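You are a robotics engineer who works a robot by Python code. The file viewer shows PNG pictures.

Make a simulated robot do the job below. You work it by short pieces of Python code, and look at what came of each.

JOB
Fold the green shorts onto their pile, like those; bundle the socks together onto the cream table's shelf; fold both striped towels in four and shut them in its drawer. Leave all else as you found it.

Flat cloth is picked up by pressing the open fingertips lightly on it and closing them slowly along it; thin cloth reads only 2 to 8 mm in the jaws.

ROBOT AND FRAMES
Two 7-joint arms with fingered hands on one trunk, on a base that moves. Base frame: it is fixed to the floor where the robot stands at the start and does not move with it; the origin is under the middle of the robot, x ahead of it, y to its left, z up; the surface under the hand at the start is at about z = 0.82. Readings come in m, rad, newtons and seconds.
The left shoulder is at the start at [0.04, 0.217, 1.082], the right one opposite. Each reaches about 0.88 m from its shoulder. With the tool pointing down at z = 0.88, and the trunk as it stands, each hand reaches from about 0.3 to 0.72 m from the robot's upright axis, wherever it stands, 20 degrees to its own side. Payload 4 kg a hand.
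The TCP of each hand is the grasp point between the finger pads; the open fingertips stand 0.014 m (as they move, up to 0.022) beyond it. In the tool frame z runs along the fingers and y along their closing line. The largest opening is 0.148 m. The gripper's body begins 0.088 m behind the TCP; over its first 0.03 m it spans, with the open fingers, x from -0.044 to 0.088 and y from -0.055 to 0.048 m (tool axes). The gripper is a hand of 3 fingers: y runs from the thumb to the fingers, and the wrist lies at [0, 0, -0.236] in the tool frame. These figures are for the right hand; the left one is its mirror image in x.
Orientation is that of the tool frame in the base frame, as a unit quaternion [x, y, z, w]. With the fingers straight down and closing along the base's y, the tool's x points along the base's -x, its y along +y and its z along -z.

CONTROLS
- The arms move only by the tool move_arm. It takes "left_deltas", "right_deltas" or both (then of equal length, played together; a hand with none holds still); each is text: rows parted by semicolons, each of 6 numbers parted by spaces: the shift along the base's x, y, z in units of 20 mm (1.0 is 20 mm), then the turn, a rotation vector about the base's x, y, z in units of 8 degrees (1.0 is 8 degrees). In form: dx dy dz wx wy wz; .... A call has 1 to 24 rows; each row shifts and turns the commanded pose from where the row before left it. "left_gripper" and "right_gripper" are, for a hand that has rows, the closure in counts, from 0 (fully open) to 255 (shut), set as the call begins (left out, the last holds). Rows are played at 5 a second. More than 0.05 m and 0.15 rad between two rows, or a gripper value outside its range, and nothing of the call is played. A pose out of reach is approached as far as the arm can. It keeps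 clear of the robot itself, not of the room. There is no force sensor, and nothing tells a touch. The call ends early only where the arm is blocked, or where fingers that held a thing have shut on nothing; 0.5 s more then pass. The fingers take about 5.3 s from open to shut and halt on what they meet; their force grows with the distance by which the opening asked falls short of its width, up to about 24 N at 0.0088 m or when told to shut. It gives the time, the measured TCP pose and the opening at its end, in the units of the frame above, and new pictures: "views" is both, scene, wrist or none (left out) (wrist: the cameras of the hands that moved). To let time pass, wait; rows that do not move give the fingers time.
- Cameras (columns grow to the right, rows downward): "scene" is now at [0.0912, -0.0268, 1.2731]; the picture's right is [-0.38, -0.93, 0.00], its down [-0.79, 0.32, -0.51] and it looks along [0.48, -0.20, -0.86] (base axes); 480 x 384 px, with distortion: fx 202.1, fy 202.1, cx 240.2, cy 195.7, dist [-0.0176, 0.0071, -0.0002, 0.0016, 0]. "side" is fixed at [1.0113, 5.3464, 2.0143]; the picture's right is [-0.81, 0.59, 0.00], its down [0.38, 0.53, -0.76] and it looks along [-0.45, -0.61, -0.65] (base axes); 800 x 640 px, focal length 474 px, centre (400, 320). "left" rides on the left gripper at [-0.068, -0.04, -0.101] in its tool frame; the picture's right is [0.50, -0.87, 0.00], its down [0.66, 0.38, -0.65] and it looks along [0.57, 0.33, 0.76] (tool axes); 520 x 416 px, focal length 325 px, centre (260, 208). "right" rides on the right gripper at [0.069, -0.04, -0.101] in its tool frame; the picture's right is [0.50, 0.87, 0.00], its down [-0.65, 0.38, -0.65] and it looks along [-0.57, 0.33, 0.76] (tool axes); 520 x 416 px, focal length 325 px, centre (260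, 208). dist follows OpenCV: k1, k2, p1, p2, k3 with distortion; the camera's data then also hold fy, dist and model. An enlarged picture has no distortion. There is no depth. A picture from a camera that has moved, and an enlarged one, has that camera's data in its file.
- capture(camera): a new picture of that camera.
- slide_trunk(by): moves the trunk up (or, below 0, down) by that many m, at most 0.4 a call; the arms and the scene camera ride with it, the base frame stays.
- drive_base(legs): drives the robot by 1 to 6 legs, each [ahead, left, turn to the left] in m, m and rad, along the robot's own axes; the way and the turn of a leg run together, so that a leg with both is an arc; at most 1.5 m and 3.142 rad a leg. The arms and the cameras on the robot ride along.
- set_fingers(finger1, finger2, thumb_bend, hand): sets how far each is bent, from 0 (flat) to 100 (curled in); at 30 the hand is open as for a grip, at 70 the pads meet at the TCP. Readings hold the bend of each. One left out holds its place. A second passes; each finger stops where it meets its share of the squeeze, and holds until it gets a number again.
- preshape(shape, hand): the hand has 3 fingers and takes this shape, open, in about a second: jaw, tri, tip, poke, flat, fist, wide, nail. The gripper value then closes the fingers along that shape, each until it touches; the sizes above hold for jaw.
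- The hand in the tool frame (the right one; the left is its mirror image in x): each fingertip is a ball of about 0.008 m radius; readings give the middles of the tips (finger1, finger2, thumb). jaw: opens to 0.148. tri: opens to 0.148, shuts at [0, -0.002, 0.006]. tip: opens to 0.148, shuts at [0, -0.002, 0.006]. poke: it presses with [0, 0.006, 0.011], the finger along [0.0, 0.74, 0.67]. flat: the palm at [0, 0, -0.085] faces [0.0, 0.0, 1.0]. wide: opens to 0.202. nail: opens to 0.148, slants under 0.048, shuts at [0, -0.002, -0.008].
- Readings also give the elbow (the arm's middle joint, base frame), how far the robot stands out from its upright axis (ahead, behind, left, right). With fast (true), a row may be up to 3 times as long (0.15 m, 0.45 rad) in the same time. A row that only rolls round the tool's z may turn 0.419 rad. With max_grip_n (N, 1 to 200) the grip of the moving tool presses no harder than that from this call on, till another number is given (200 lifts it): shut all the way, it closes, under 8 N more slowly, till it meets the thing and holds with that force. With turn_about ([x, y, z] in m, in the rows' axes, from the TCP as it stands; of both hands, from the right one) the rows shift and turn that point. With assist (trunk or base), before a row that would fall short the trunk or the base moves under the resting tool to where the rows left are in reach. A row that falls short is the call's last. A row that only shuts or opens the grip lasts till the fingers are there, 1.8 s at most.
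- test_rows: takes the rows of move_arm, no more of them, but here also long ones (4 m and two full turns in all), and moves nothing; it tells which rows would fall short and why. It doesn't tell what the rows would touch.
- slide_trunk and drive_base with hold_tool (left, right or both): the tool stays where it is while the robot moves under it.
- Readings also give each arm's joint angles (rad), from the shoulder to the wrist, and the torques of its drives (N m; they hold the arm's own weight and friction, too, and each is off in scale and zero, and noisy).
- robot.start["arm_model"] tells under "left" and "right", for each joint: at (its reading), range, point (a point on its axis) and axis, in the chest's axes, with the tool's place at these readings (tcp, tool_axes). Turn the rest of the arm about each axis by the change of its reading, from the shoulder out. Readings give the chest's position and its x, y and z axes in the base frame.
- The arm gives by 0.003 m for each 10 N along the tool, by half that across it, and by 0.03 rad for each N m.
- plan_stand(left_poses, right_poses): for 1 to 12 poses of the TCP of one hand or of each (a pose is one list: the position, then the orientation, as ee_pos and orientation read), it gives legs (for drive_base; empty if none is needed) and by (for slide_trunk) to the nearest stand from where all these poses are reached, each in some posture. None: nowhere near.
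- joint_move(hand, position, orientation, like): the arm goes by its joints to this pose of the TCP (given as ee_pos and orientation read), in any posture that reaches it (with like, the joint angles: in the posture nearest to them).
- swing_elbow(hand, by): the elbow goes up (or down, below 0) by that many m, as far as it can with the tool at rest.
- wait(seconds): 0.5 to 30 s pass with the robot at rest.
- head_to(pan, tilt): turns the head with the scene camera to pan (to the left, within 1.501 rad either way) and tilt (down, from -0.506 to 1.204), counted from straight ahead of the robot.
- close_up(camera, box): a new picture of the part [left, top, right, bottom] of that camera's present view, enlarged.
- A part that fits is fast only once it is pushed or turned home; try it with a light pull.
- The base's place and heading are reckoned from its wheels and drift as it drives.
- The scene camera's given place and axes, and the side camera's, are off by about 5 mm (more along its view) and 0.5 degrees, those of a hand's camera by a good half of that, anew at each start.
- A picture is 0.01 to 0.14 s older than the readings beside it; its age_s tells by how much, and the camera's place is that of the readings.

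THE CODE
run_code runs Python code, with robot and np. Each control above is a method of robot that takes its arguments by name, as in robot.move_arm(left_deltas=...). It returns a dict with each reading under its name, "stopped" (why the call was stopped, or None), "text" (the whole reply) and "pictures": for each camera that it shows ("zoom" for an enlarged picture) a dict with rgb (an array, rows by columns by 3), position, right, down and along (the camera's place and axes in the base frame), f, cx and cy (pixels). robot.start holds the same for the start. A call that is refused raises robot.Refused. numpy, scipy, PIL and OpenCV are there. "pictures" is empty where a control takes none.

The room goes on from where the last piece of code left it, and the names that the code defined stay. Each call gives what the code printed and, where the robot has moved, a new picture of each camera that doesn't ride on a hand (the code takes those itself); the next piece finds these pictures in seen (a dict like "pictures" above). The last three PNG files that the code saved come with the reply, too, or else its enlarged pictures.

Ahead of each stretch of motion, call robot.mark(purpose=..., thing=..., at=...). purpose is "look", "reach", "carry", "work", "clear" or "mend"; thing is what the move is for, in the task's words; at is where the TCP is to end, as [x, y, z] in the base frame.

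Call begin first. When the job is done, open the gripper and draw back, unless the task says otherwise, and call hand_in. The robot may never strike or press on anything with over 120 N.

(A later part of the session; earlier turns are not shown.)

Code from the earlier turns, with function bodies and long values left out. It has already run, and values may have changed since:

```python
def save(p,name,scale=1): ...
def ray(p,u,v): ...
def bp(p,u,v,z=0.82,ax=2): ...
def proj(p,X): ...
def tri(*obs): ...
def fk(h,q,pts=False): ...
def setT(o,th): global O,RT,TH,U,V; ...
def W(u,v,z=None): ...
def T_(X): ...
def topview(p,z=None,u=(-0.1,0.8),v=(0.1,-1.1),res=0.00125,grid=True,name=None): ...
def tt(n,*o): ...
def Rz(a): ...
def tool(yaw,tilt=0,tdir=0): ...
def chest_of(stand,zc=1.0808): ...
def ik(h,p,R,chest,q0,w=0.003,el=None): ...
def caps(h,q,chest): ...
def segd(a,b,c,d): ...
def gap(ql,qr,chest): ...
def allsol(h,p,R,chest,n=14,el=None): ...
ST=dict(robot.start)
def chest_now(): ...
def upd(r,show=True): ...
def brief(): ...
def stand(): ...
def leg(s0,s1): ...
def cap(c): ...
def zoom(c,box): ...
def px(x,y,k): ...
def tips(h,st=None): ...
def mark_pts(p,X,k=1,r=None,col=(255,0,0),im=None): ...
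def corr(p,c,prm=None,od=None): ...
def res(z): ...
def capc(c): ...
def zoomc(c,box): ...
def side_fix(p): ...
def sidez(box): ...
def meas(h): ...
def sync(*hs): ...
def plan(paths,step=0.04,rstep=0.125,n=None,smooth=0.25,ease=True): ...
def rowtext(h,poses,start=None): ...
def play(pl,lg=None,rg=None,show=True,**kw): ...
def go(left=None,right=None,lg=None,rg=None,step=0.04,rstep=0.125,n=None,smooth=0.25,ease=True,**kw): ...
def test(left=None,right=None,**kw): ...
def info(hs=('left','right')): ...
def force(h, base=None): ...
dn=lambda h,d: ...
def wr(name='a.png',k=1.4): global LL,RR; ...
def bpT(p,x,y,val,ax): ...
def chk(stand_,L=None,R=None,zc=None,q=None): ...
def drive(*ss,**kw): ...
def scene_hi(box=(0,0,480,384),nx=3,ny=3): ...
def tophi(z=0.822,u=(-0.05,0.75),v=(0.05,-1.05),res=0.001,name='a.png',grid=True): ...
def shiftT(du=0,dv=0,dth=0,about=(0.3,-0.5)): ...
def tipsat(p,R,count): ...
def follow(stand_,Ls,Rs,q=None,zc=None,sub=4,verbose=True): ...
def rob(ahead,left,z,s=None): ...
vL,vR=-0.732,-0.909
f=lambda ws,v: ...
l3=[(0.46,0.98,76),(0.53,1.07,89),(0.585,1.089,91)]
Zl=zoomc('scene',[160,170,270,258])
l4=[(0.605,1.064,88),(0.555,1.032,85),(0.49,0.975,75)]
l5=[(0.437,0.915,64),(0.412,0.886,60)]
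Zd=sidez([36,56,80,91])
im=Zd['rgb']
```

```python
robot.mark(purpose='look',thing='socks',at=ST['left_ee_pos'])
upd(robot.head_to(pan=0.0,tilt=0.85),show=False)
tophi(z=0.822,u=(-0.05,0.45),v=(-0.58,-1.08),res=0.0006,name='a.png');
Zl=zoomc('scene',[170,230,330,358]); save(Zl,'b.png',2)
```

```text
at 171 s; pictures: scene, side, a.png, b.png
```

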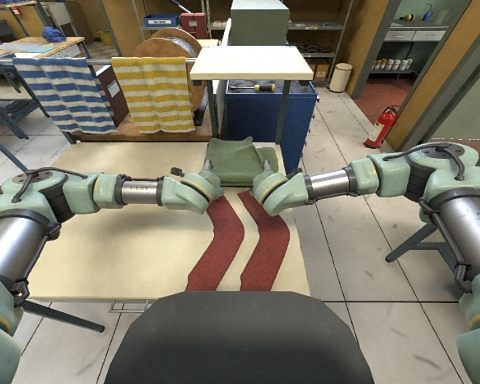

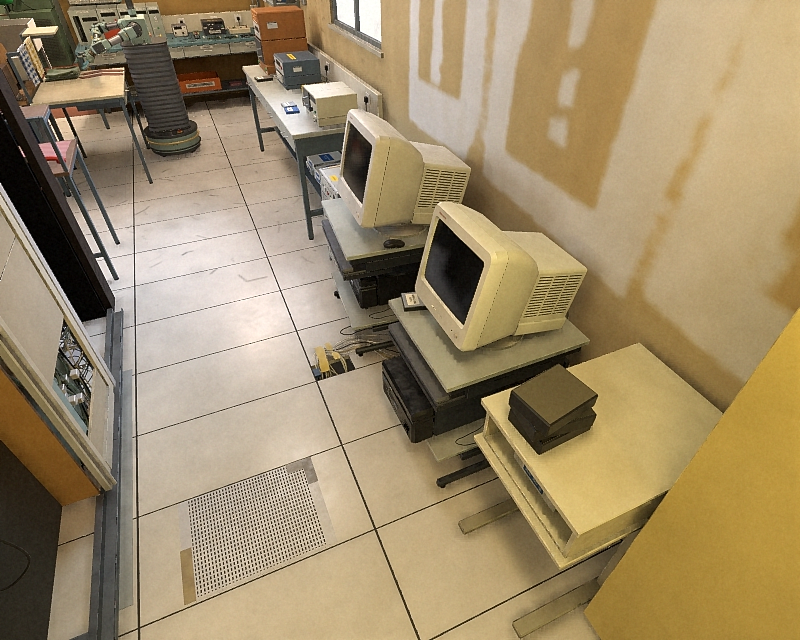

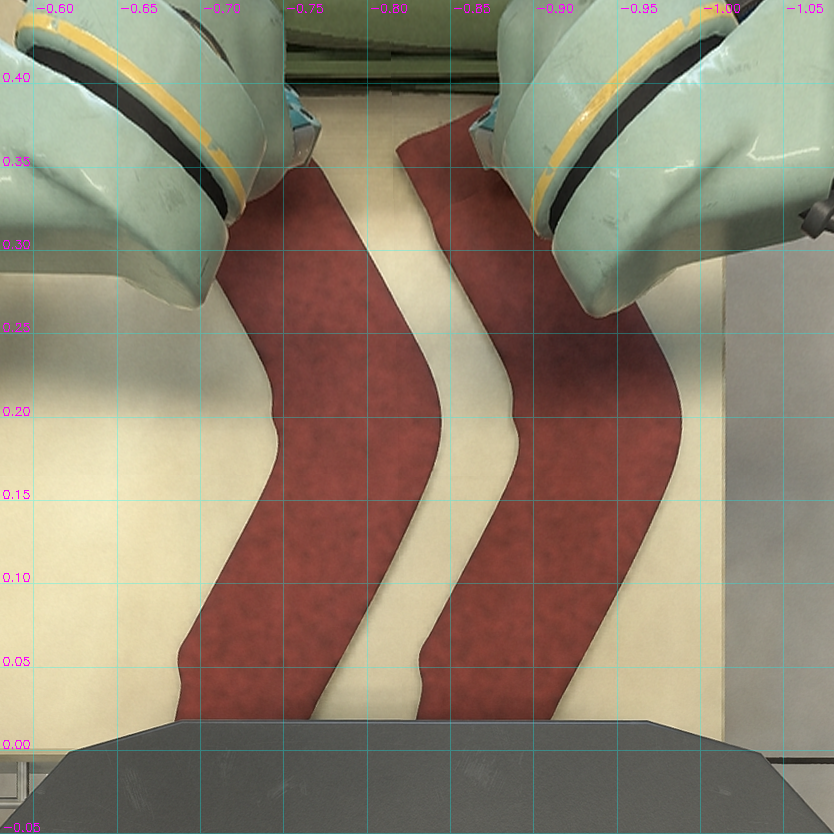

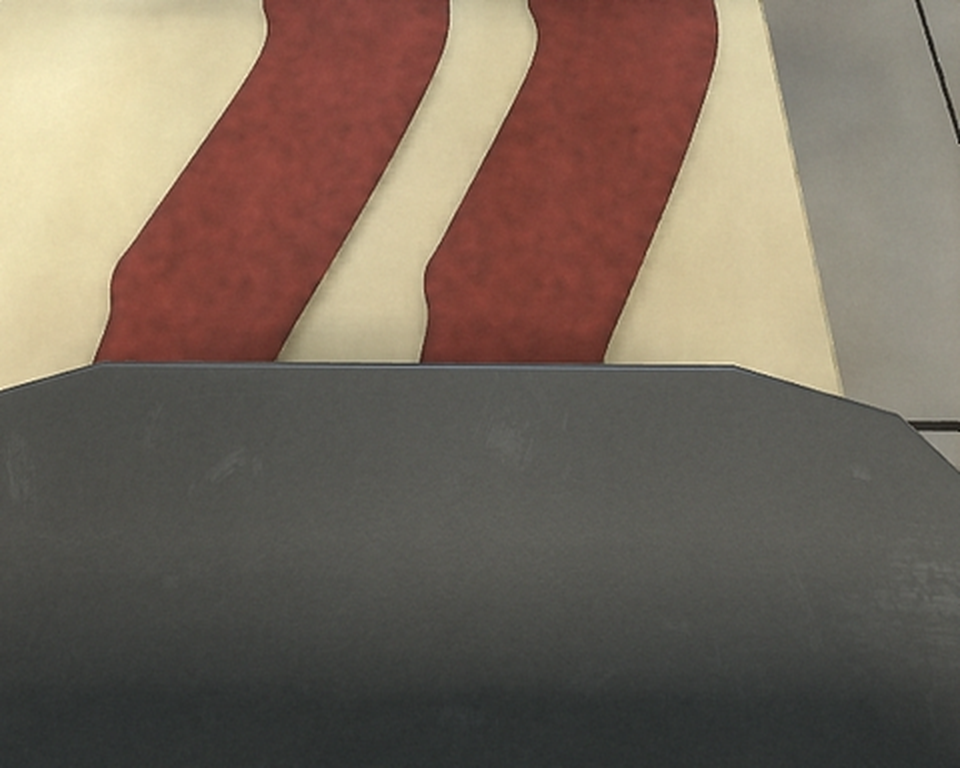

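```python
FS=(0.068,-0.886); LS=(0.316,-0.885); RS=tool(90)
Lw=[(W(0.2,-0.73,0.915),tool(90,25,0)),(W(0.075,-0.865,0.885),RS),(W(*FS,0.855),RS)]
Rw=[(W(0.31,-0.90,0.915),tool(90,12,0)),(W(*LS,0.885),RS),(W(*LS,0.855),RS)]
test(left=Lw,right=Rw)
robot.mark(purpose='reach',thing='socks',at=W(*FS,0.836).tolist())
go(left=Lw,right=Rw,lg=178,rg=178,show=False)
go(left=[(W(*FS,0.8325),RS)],right=[(W(*LS,0.8325),RS)],n=4)
info(); wr('a.png')
```

```text
12 rows: every row is in reach
left fingertips at the last pose, as now bent (base frame): [[0.246, -0.485, 0.849], [0.241, -0.511, 0.849], [0.306, -0.512, 0.849]]
right fingertips at the last pose, as now bent (base frame): [[0.483, -0.565, 0.849], [0.488, -0.539, 0.849], [0.548, -0.566, 0.849]]
left err mm [-0.8 -0.4  0.1] deg 0.3 rows 12
right err mm [-0.4 -0.2 -0.2] deg 0.2 rows 12
left err mm [-1.  -0.5  3.6] deg 0.3 rows 4
right err mm [0.2 0.1 4.1] deg 0.2 rows 4
L T [ 0.067  -0.8865  0.8361] z [ 0. -0. -1.] y [-1.  0. -0.] w 0.0456 bend [58.0, 58.0, 58.0] q [ 1.34  0.08 -1.74  1.97  1.85 -1.8  -0.65]
R T [ 0.3162 -0.8849  0.8366] z [ 0.  0. -1.] y [-1. -0. -0.] w 0.0452 bend [58.0, 58.0, 58.0] q [ 1.46  0.2  -1.77  1.17  2.01 -1.57 -1.7 ]
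stand [-0.264 -0.831 -0.132] chest z 1.1904 t 175.7
left tips [[0.0532, -0.8602, 0.8297], [0.0513, -0.9129, 0.8299], [0.0974, -0.8864, 0.8298]] tq [17.42, 1.02, 3.5, -0.22, -0.04, -0.12, 0.1] loc [[-0.0262, 0.0139, 0.0063], [0.0265, 0.0155, 0.0063], [-0.0002, -0.0304, 0.0063]]
right tips [[0.3016, -0.9111, 0.8317], [0.3013, -0.8603, 0.8307], [0.3462, -0.8847, 0.8301]] tq [17.22, -1.0, 4.27, -0.72, -0.2, -0.05, 0.11] loc [[0.0261, 0.0147, 0.0049], [-0.0247, 0.0149, 0.0059], [-0.0002, -0.03, 0.0066]]
at 176 s; pictures: scene, side, a.png
```

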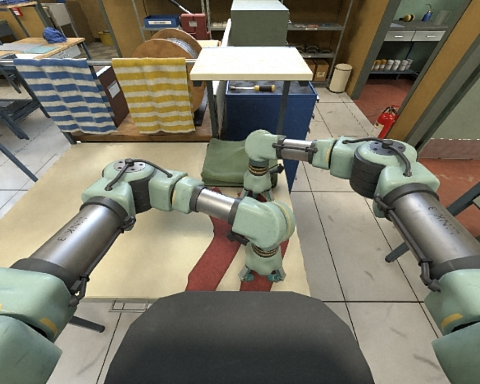

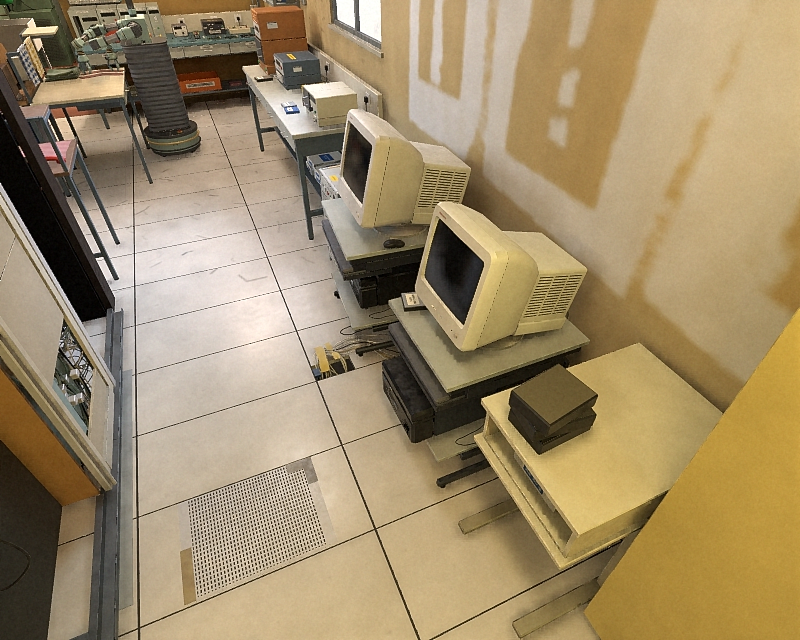

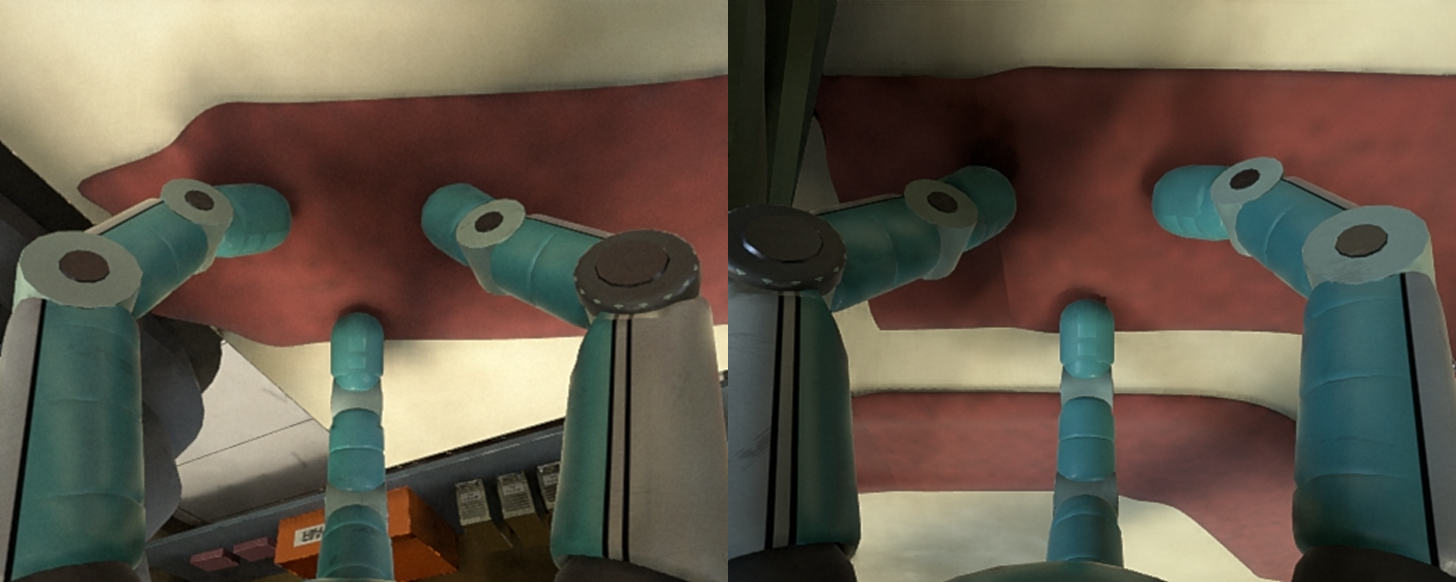

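```python
robot.mark(purpose='carry',thing='socks',at=W(FS[0],FS[1]+0.01,0.90).tolist())
go(left=[(None,None)],right=[(None,None)],lg=255,rg=255,n=9,ease=False,show=False)
print(ST['left_bend'],ST['right_bend'],ST['left_gripper_width'],ST['right_gripper_width'])
wr('a.png')
go(left=[(W(FS[0],FS[1]+0.01,0.90),RS)],right=[(W(LS[0],LS[1]+0.01,0.90),RS)],step=0.018)
wr('b.png'); Zd=sidez([66,50,130,92]); save(Zd,'c.png',1.3)
```

```text
left err mm [ 0.1 -0.3  3.1] deg 0.4 rows 9
right err mm [0.5 0.3 3.9] deg 0.2 rows 9
[70.0, 70.0, 66.0] [70.0, 71.0, 65.0] 0.0088 0.0102
left err mm [ 0.2  0.1 -0.2] deg 0.2 rows 5
right err mm [ 0.2 -0.4  0. ] deg 0.2 rows 5
L T [ 0.0682 -0.8759  0.8998] z [ 0. -0. -1.] y [-1.  0. -0.] w 0.0088 bend [70.0, 70.0, 66.0] q [ 1.51  0.1  -1.69  2.06  2.01 -1.8  -0.61]
R T [ 0.3162 -0.8754  0.9   ] z [ 0. -0. -1.] y [-1.  0. -0.] w 0.0099 bend [70.0, 71.0, 65.0] q [ 1.58  0.2  -1.78  1.22  2.15 -1.66 -1.63]
stand [-0.264 -0.831 -0.132] chest z 1.1895 t 182.3
at 183 s; pictures: scene, side, a.png, b.png, c.png
```

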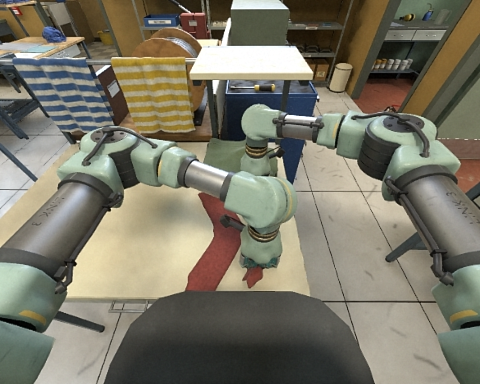

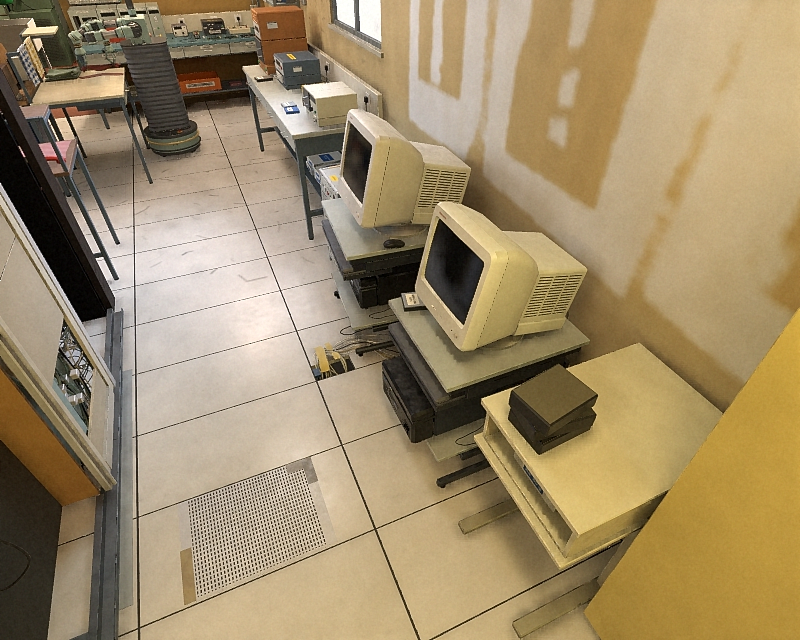

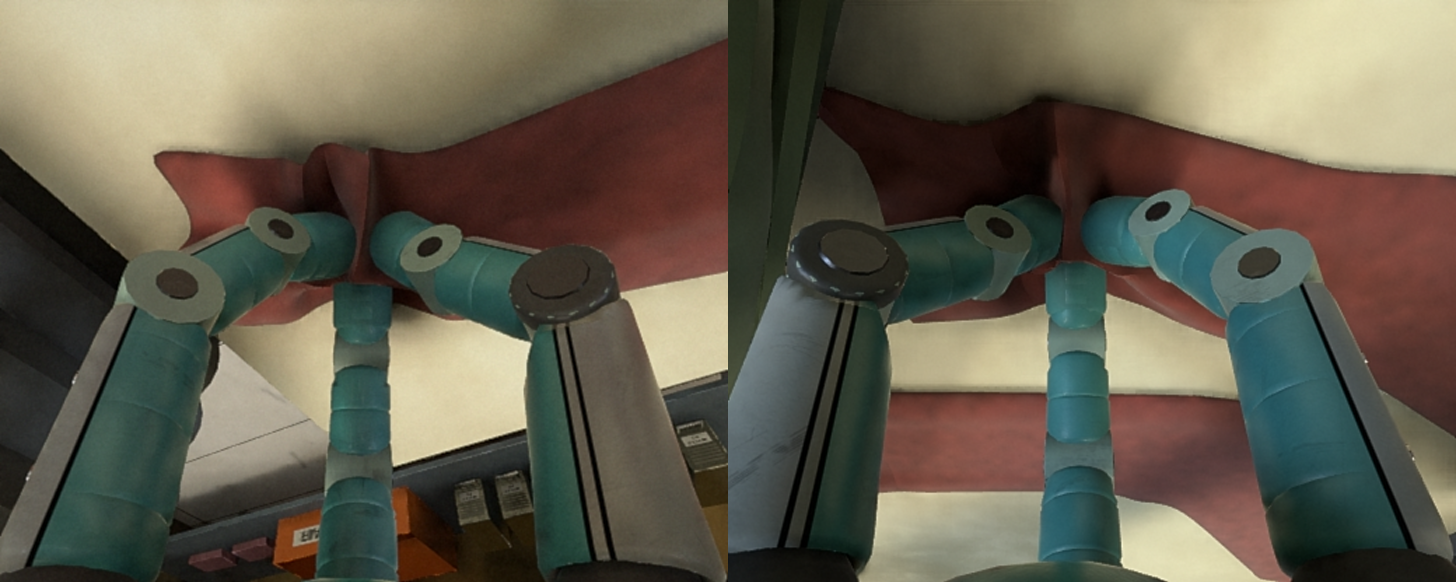

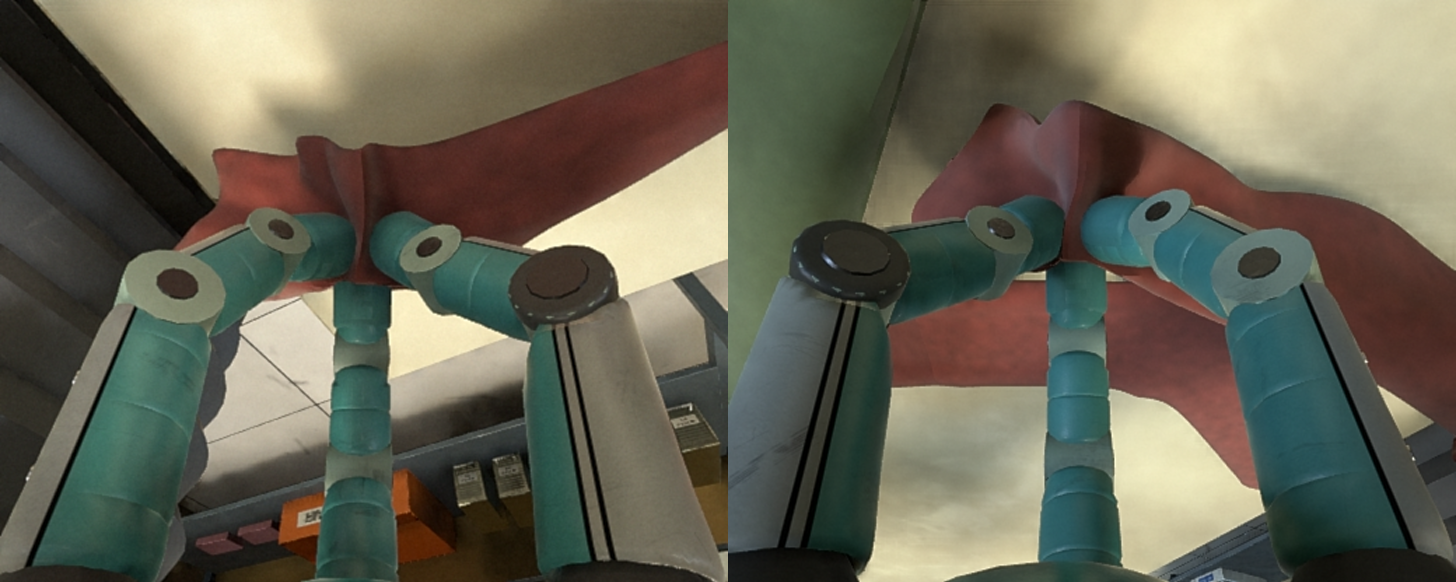

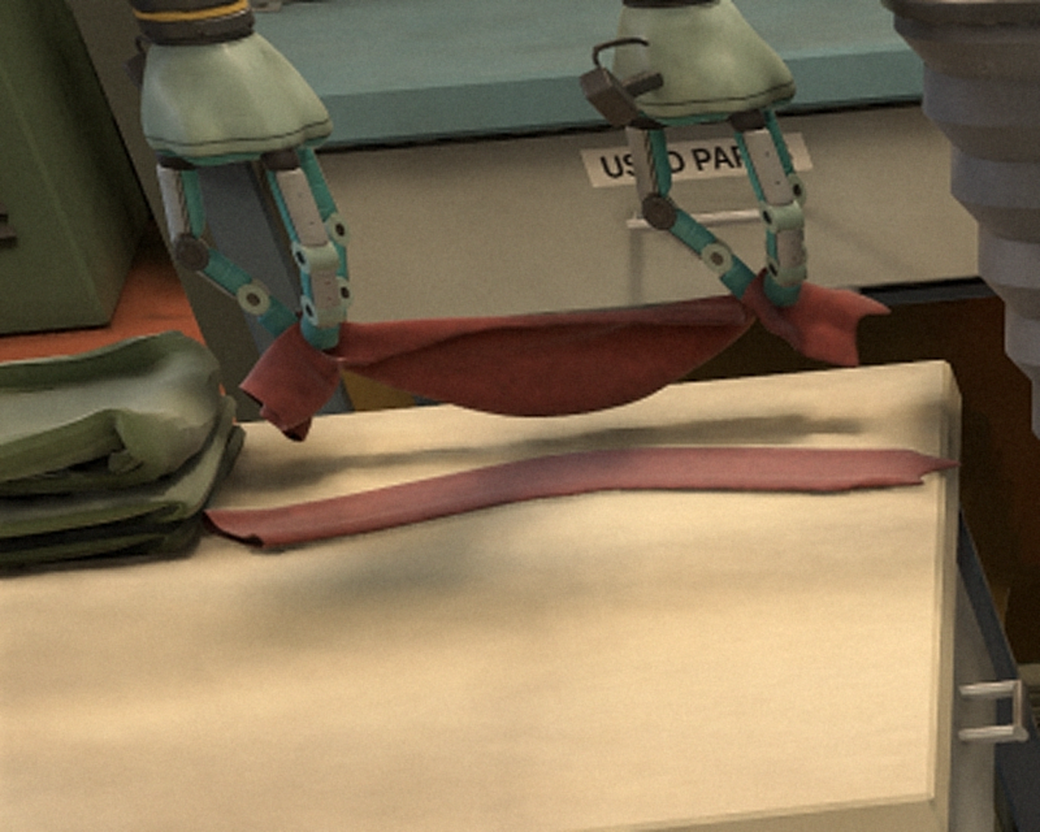

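```python
robot.mark(purpose='carry',thing='socks',at=W(FS[0],FS[1]+0.1445,0.845).tolist())
ws=[(0.068,0.897),(0.105,0.872),(0.143,0.846)]
go(left=[(W(FS[0],FS[1]+d,z),RS) for d,z in ws],right=[(W(LS[0],LS[1]+d,z),RS) for d,z in ws],step=0.018)
wr('b.png'); Zd=sidez([66,58,130,100]); save(Zd,'c.png',1.3)
```

```text
left err mm [-0.2  0.4 -0.1] deg 0.3 rows 10
right err mm [-0.1  0.2 -0.6] deg 0.2 rows 10
L T [ 0.0678 -0.7426  0.8459] z [-0. -0. -1.] y [-1.  0.  0.] w 0.0088 bend [70.0, 70.0, 66.0] q [ 1.34  0.49 -1.72  2.28  1.82 -1.82 -0.75]
R T [ 0.3159 -0.7418  0.8454] z [ 0. -0. -1.] y [-1.  0. -0.] w 0.0099 bend [70.0, 71.0, 65.0] q [ 1.44 -0.22 -1.74  0.7   2.08 -1.64 -1.72]
stand [-0.264 -0.831 -0.132] chest z 1.1904 t 185.2
at 185 s; pictures: scene, side, b.png, c.png
```

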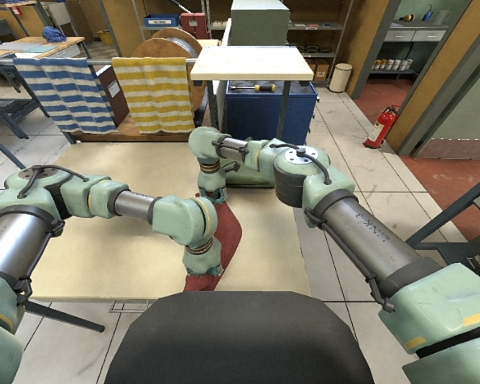

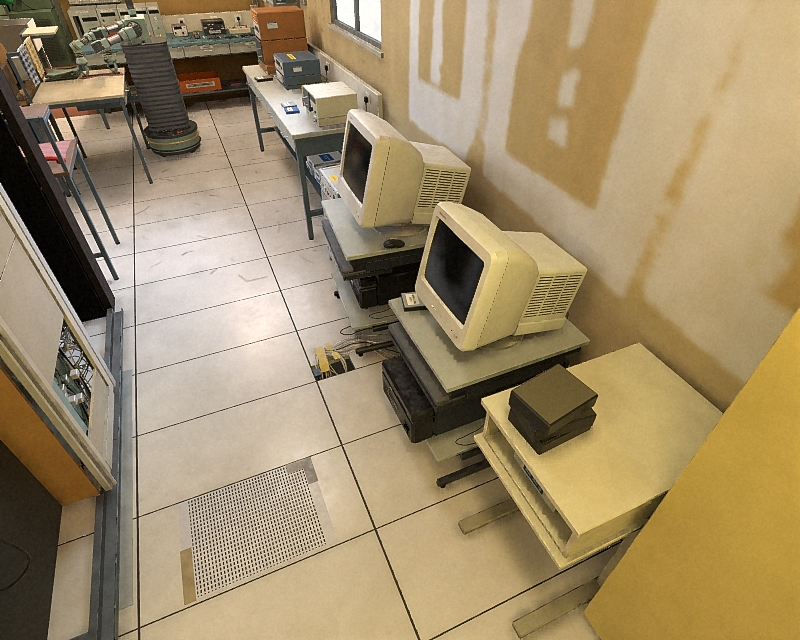

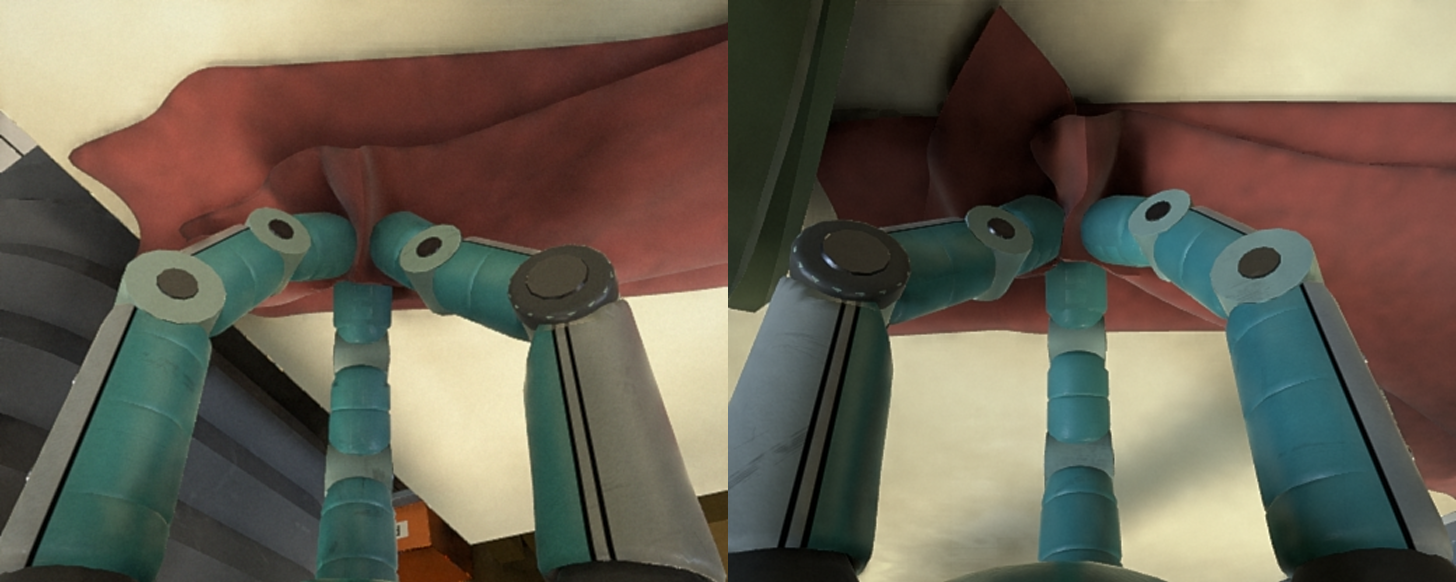

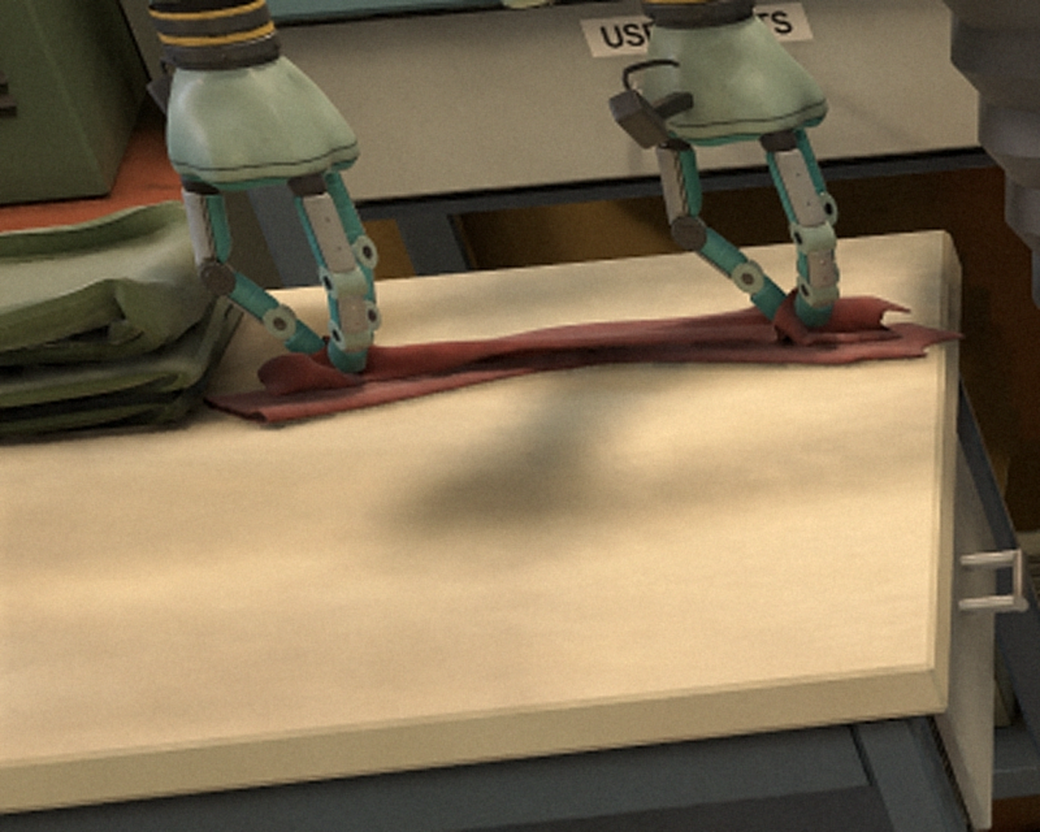

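```python
robot.mark(purpose='clear',thing='socks',at=W(0.13,-0.55,0.93).tolist())
go(left=[dn('left',0.003)],right=[dn('right',0.003)],lg=175,rg=175,n=9,ease=False,show=False)
go(left=[(W(0.07,-0.742,0.885),RS),(W(0.15,-0.53,0.93),RS)],right=[(W(0.312,-0.742,0.885),RS),(W(0.20,-0.90,0.92),RS)])
tophi(z=0.826,u=(-0.05,0.45),v=(-0.58,-1.08),res=0.0006,name='a.png');
Zd=sidez([66,58,130,100]); save(Zd,'c.png',1.3); wr('b.png')
```

```text
left err mm [-0.6  0.4 -0.5] deg 0.3 rows 9
right err mm [-0.5 -0.3 -0.6] deg 0.2 rows 9
left err mm [-0.8  0.1  0.1] deg 0.3 rows 8
right err mm [-0.8 -0.7  0.4] deg 0.3 rows 8
L T [ 0.1492 -0.5299  0.9301] z [-0. -0. -1.] y [-1.  0.  0.] w 0.0479 bend [57.0, 57.0, 57.0] q [ 1.5   1.08 -1.56  2.11  2.11 -1.87 -1.51]
R T [ 0.1992 -0.9007  0.9204] z [ 0. -0. -1.] y [-1.  0. -0.] w 0.0479 bend [57.0, 57.0, 57.0] q [ 1.7   0.4  -1.86  1.83  2.09 -1.57 -1.27]
stand [-0.264 -0.831 -0.132] chest z 1.1897 t 191.3
at 191 s; pictures: scene, side, a.png, c.png, b.png
```

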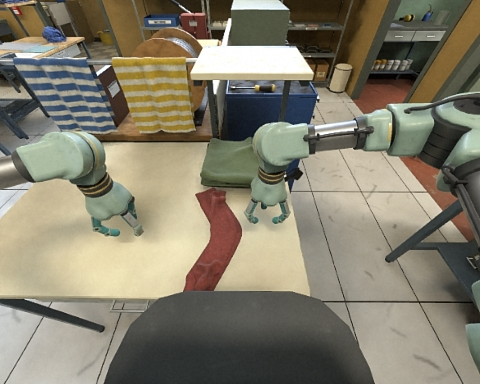

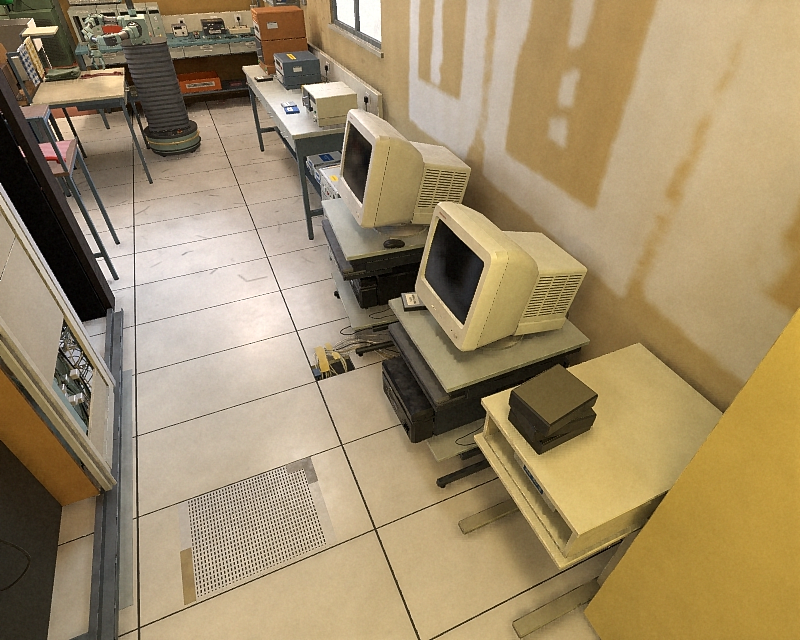

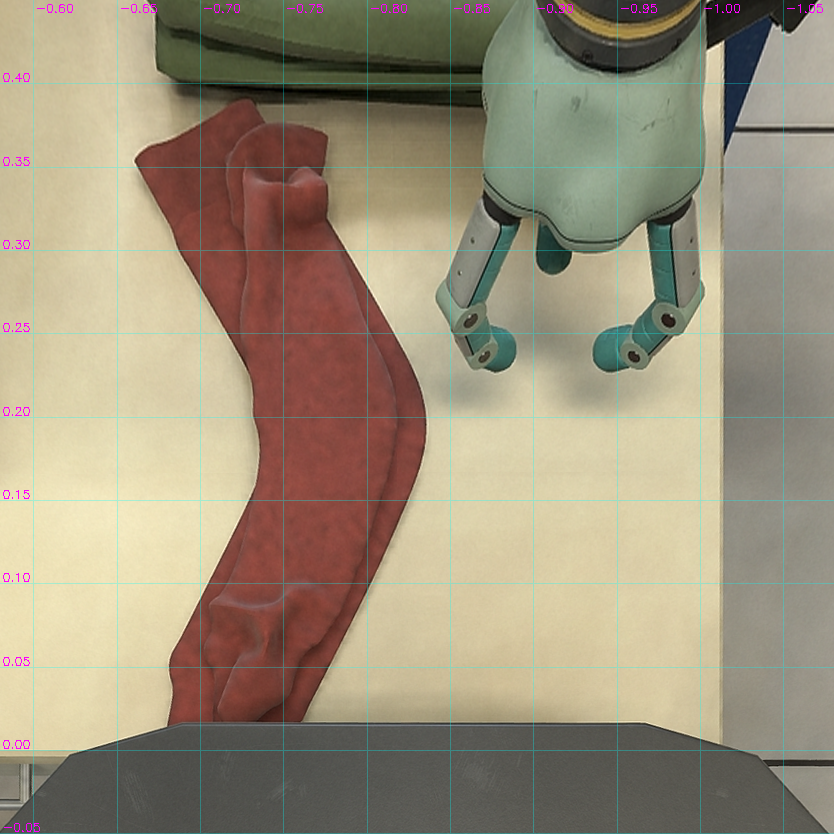

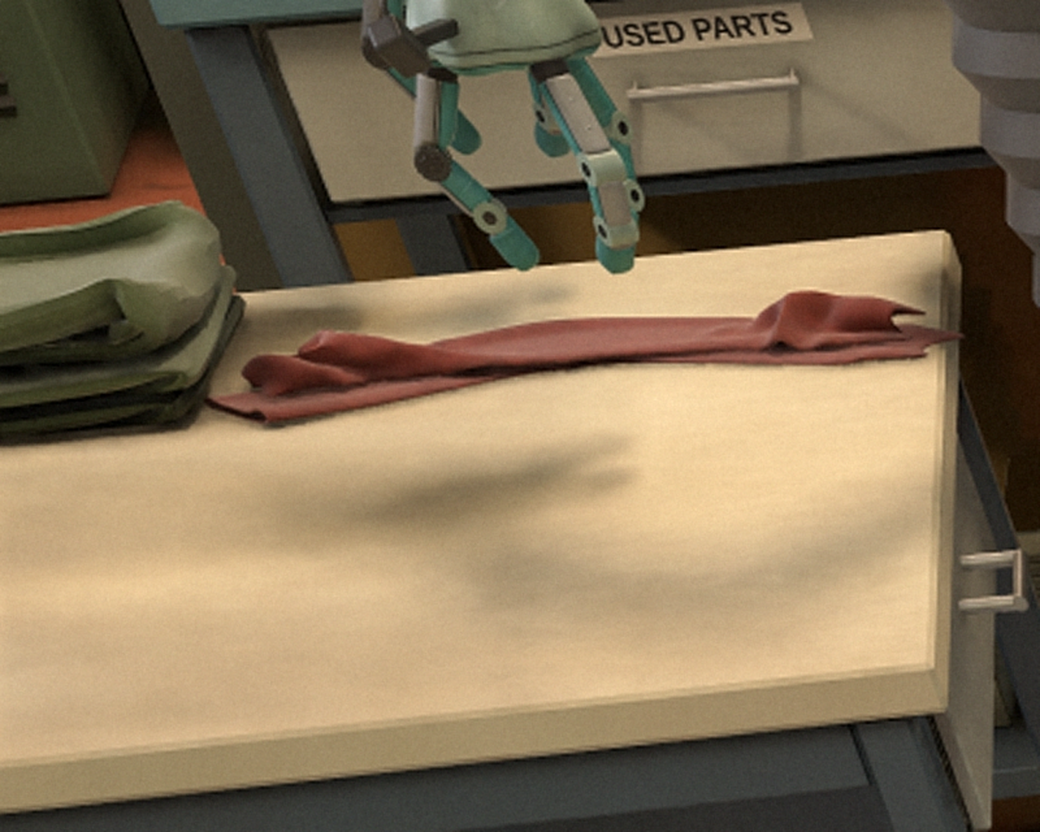

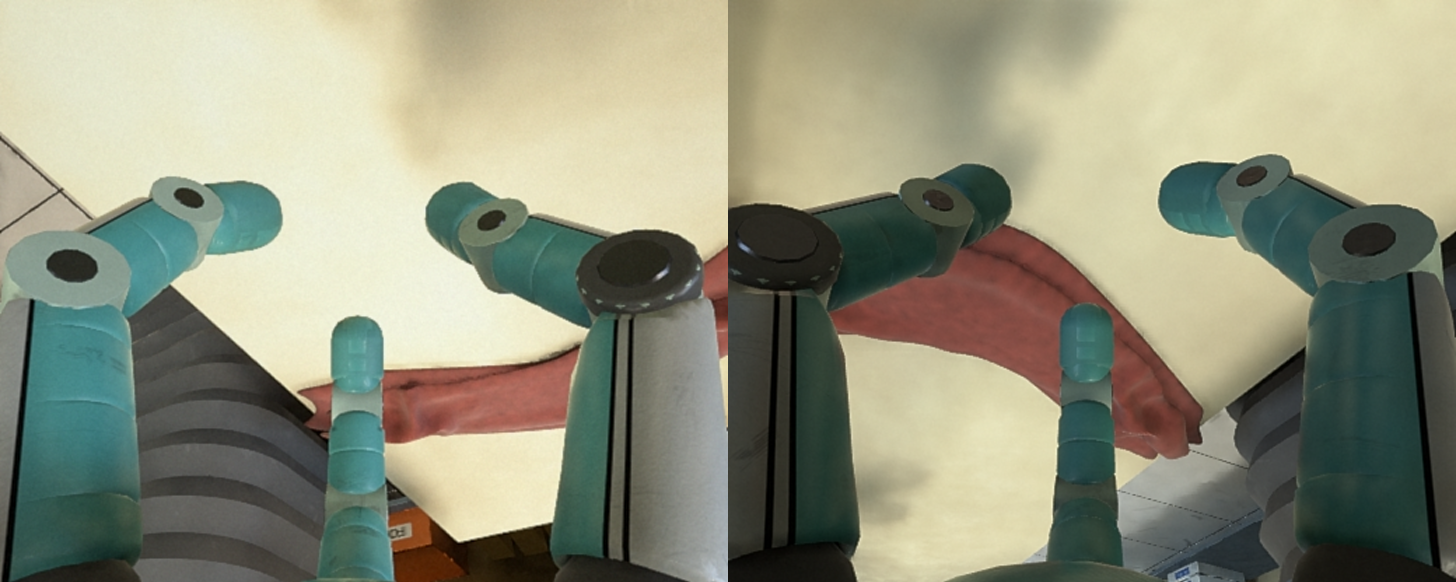

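```python
PH=(0.153,-0.773); RH=tool(90,1.2,180)
robot.mark(purpose='reach',thing='socks',at=W(*PH,0.838).tolist())
upd(robot.set_fingers(finger1=67,finger2=67,thumb_bend=32,hand='right'),show=False)
go(right=[(W(*PH,0.88),RH),(W(*PH,0.855),RH)],show=False)
go(right=[(W(*PH,0.834),RH)],n=4,show=False); info(['right'])
robot.mark(purpose='work',thing='socks',at=W(*PH,0.838).tolist())
for b in (52,72):
    upd(robot.set_fingers(thumb_bend=b,hand='right'),show=False); print(ST['right_bend'],ST['right_fingertips'],ST['right_gripper_width'])
wr('b.png'); Zd=sidez([66,58,130,100]); save(Zd,'c.png',1.3)
```

```text
right err mm [ 0.2 -0.4 -0.4] deg 0.2 rows 6
right err mm [-0.6  0.1  3.7] deg 0.3 rows 4
right tips [[0.1458, -0.7849, 0.8332], [0.1453, -0.7617, 0.8328], [0.2363, -0.7728, 0.8314]] tq [14.84, -1.8, 3.93, -1.41, -0.38, -0.02, 0.09] loc [[0.012, 0.0065, 0.0046], [-0.0112, 0.007, 0.005], [-0.0002, -0.084, 0.005]]
[67.0, 68.0, 49.0] [[0.0123, 0.0073, 0.0063], [-0.0112, 0.007, 0.005], [0.0001, -0.058, 0.009]] 0.0513
[67.0, 67.0, 65.0] [[0.0123, 0.0073, 0.0063], [-0.0111, 0.0066, 0.0061], [-0.0001, -0.0211, 0.0083]] 0.015
at 199 s; pictures: scene, side, b.png, c.png
```

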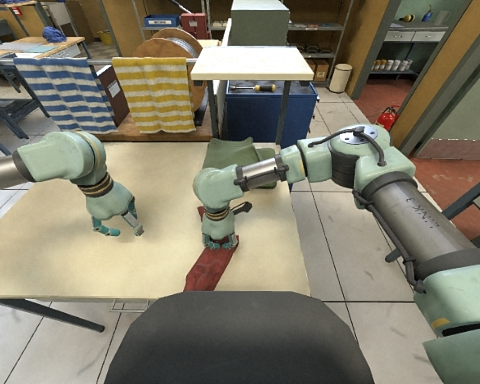

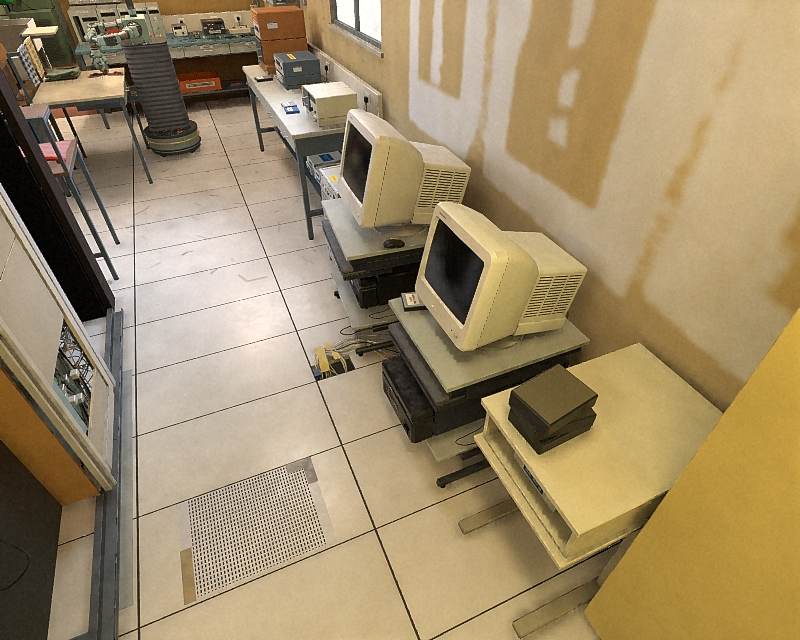

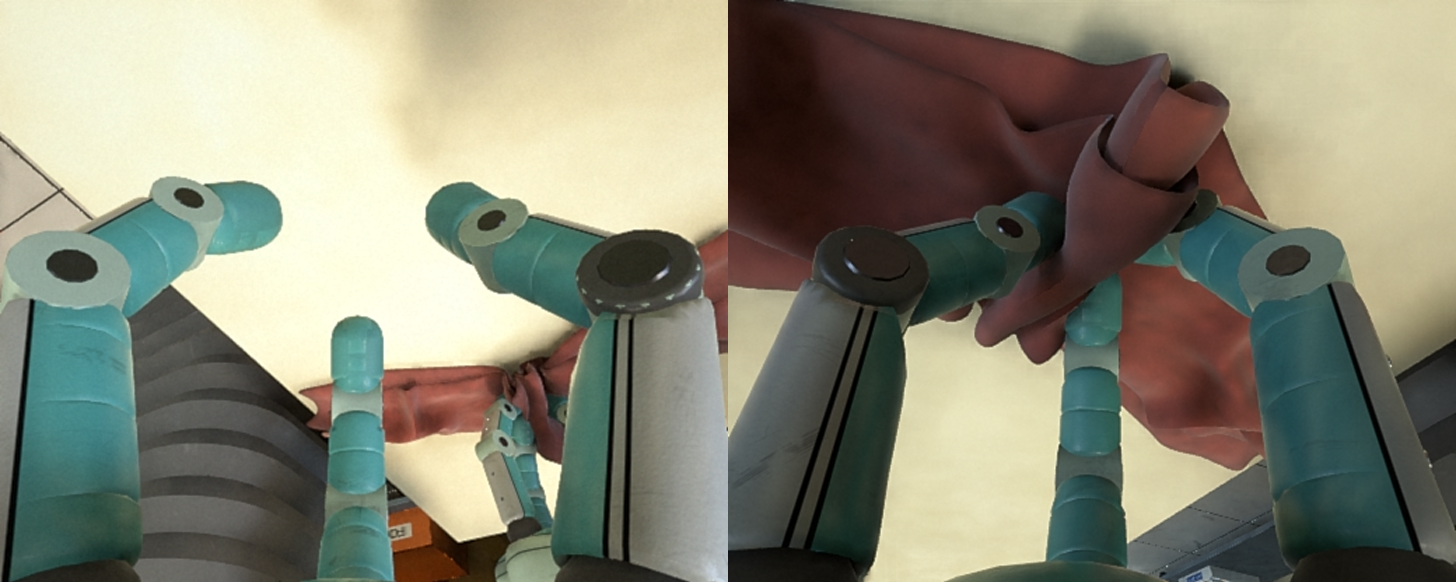

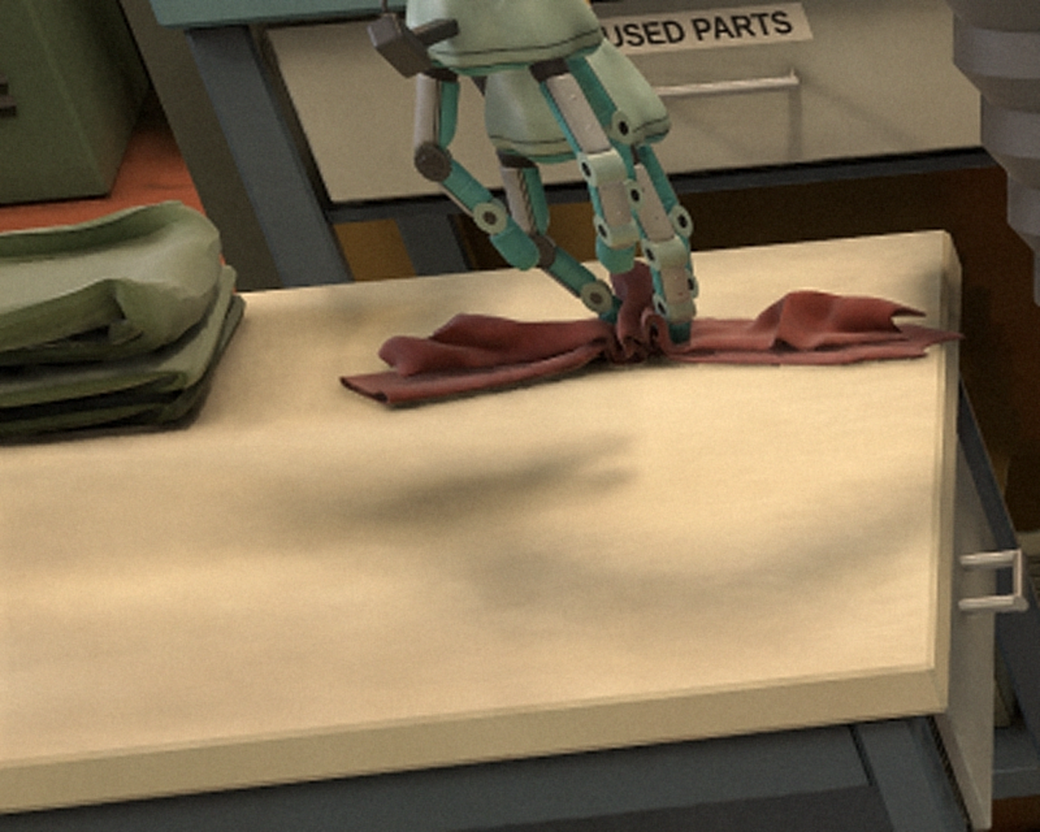

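```python
robot.mark(purpose='carry',thing='socks',at=W(0.24,-0.82,1.09).tolist())
go(right=[dn('right',-0.001)],rg=255,n=4,ease=False,show=False); print(ST['right_bend'],ST['right_gripper_width'])
go(right=[(W(0.165,-0.775,0.96),tool(90,10,0)),(W(0.24,-0.82,1.09),tool(90,40,0))],step=0.025)
wr('b.png'); Zd=sidez([56,25,130,92]); save(Zd,'c.png',1.3)
Zl=zoomc('scene',[160,110,330,246]); save(Zl,'a.png',2)
```

```text
right err mm [1.2 0.7 3.5] deg 0.6 rows 4
[70.0, 71.0, 68.0] 0.0065
right err mm [-0.5  0.1 -0.3] deg 0.0 rows 13
L T [ 0.1494 -0.53    0.9297] z [-0. -0. -1.] y [-1.  0.  0.] w 0.0479 bend [57.0, 57.0, 57.0] q [ 1.5   1.07 -1.56  2.11  2.11 -1.87 -1.51]
R T [ 0.2395 -0.8199  1.0897] z [ 0.64  0.   -0.77] y [-0.77 -0.   -0.64] w 0.0051 bend [70.0, 71.0, 68.0] q [ 2.09  0.18 -1.86  2.06  1.75 -1.64 -0.71]
stand [-0.264 -0.831 -0.132] chest z 1.1897 t 204.2
at 206 s; pictures: scene, side, b.png, c.png, a.png
```

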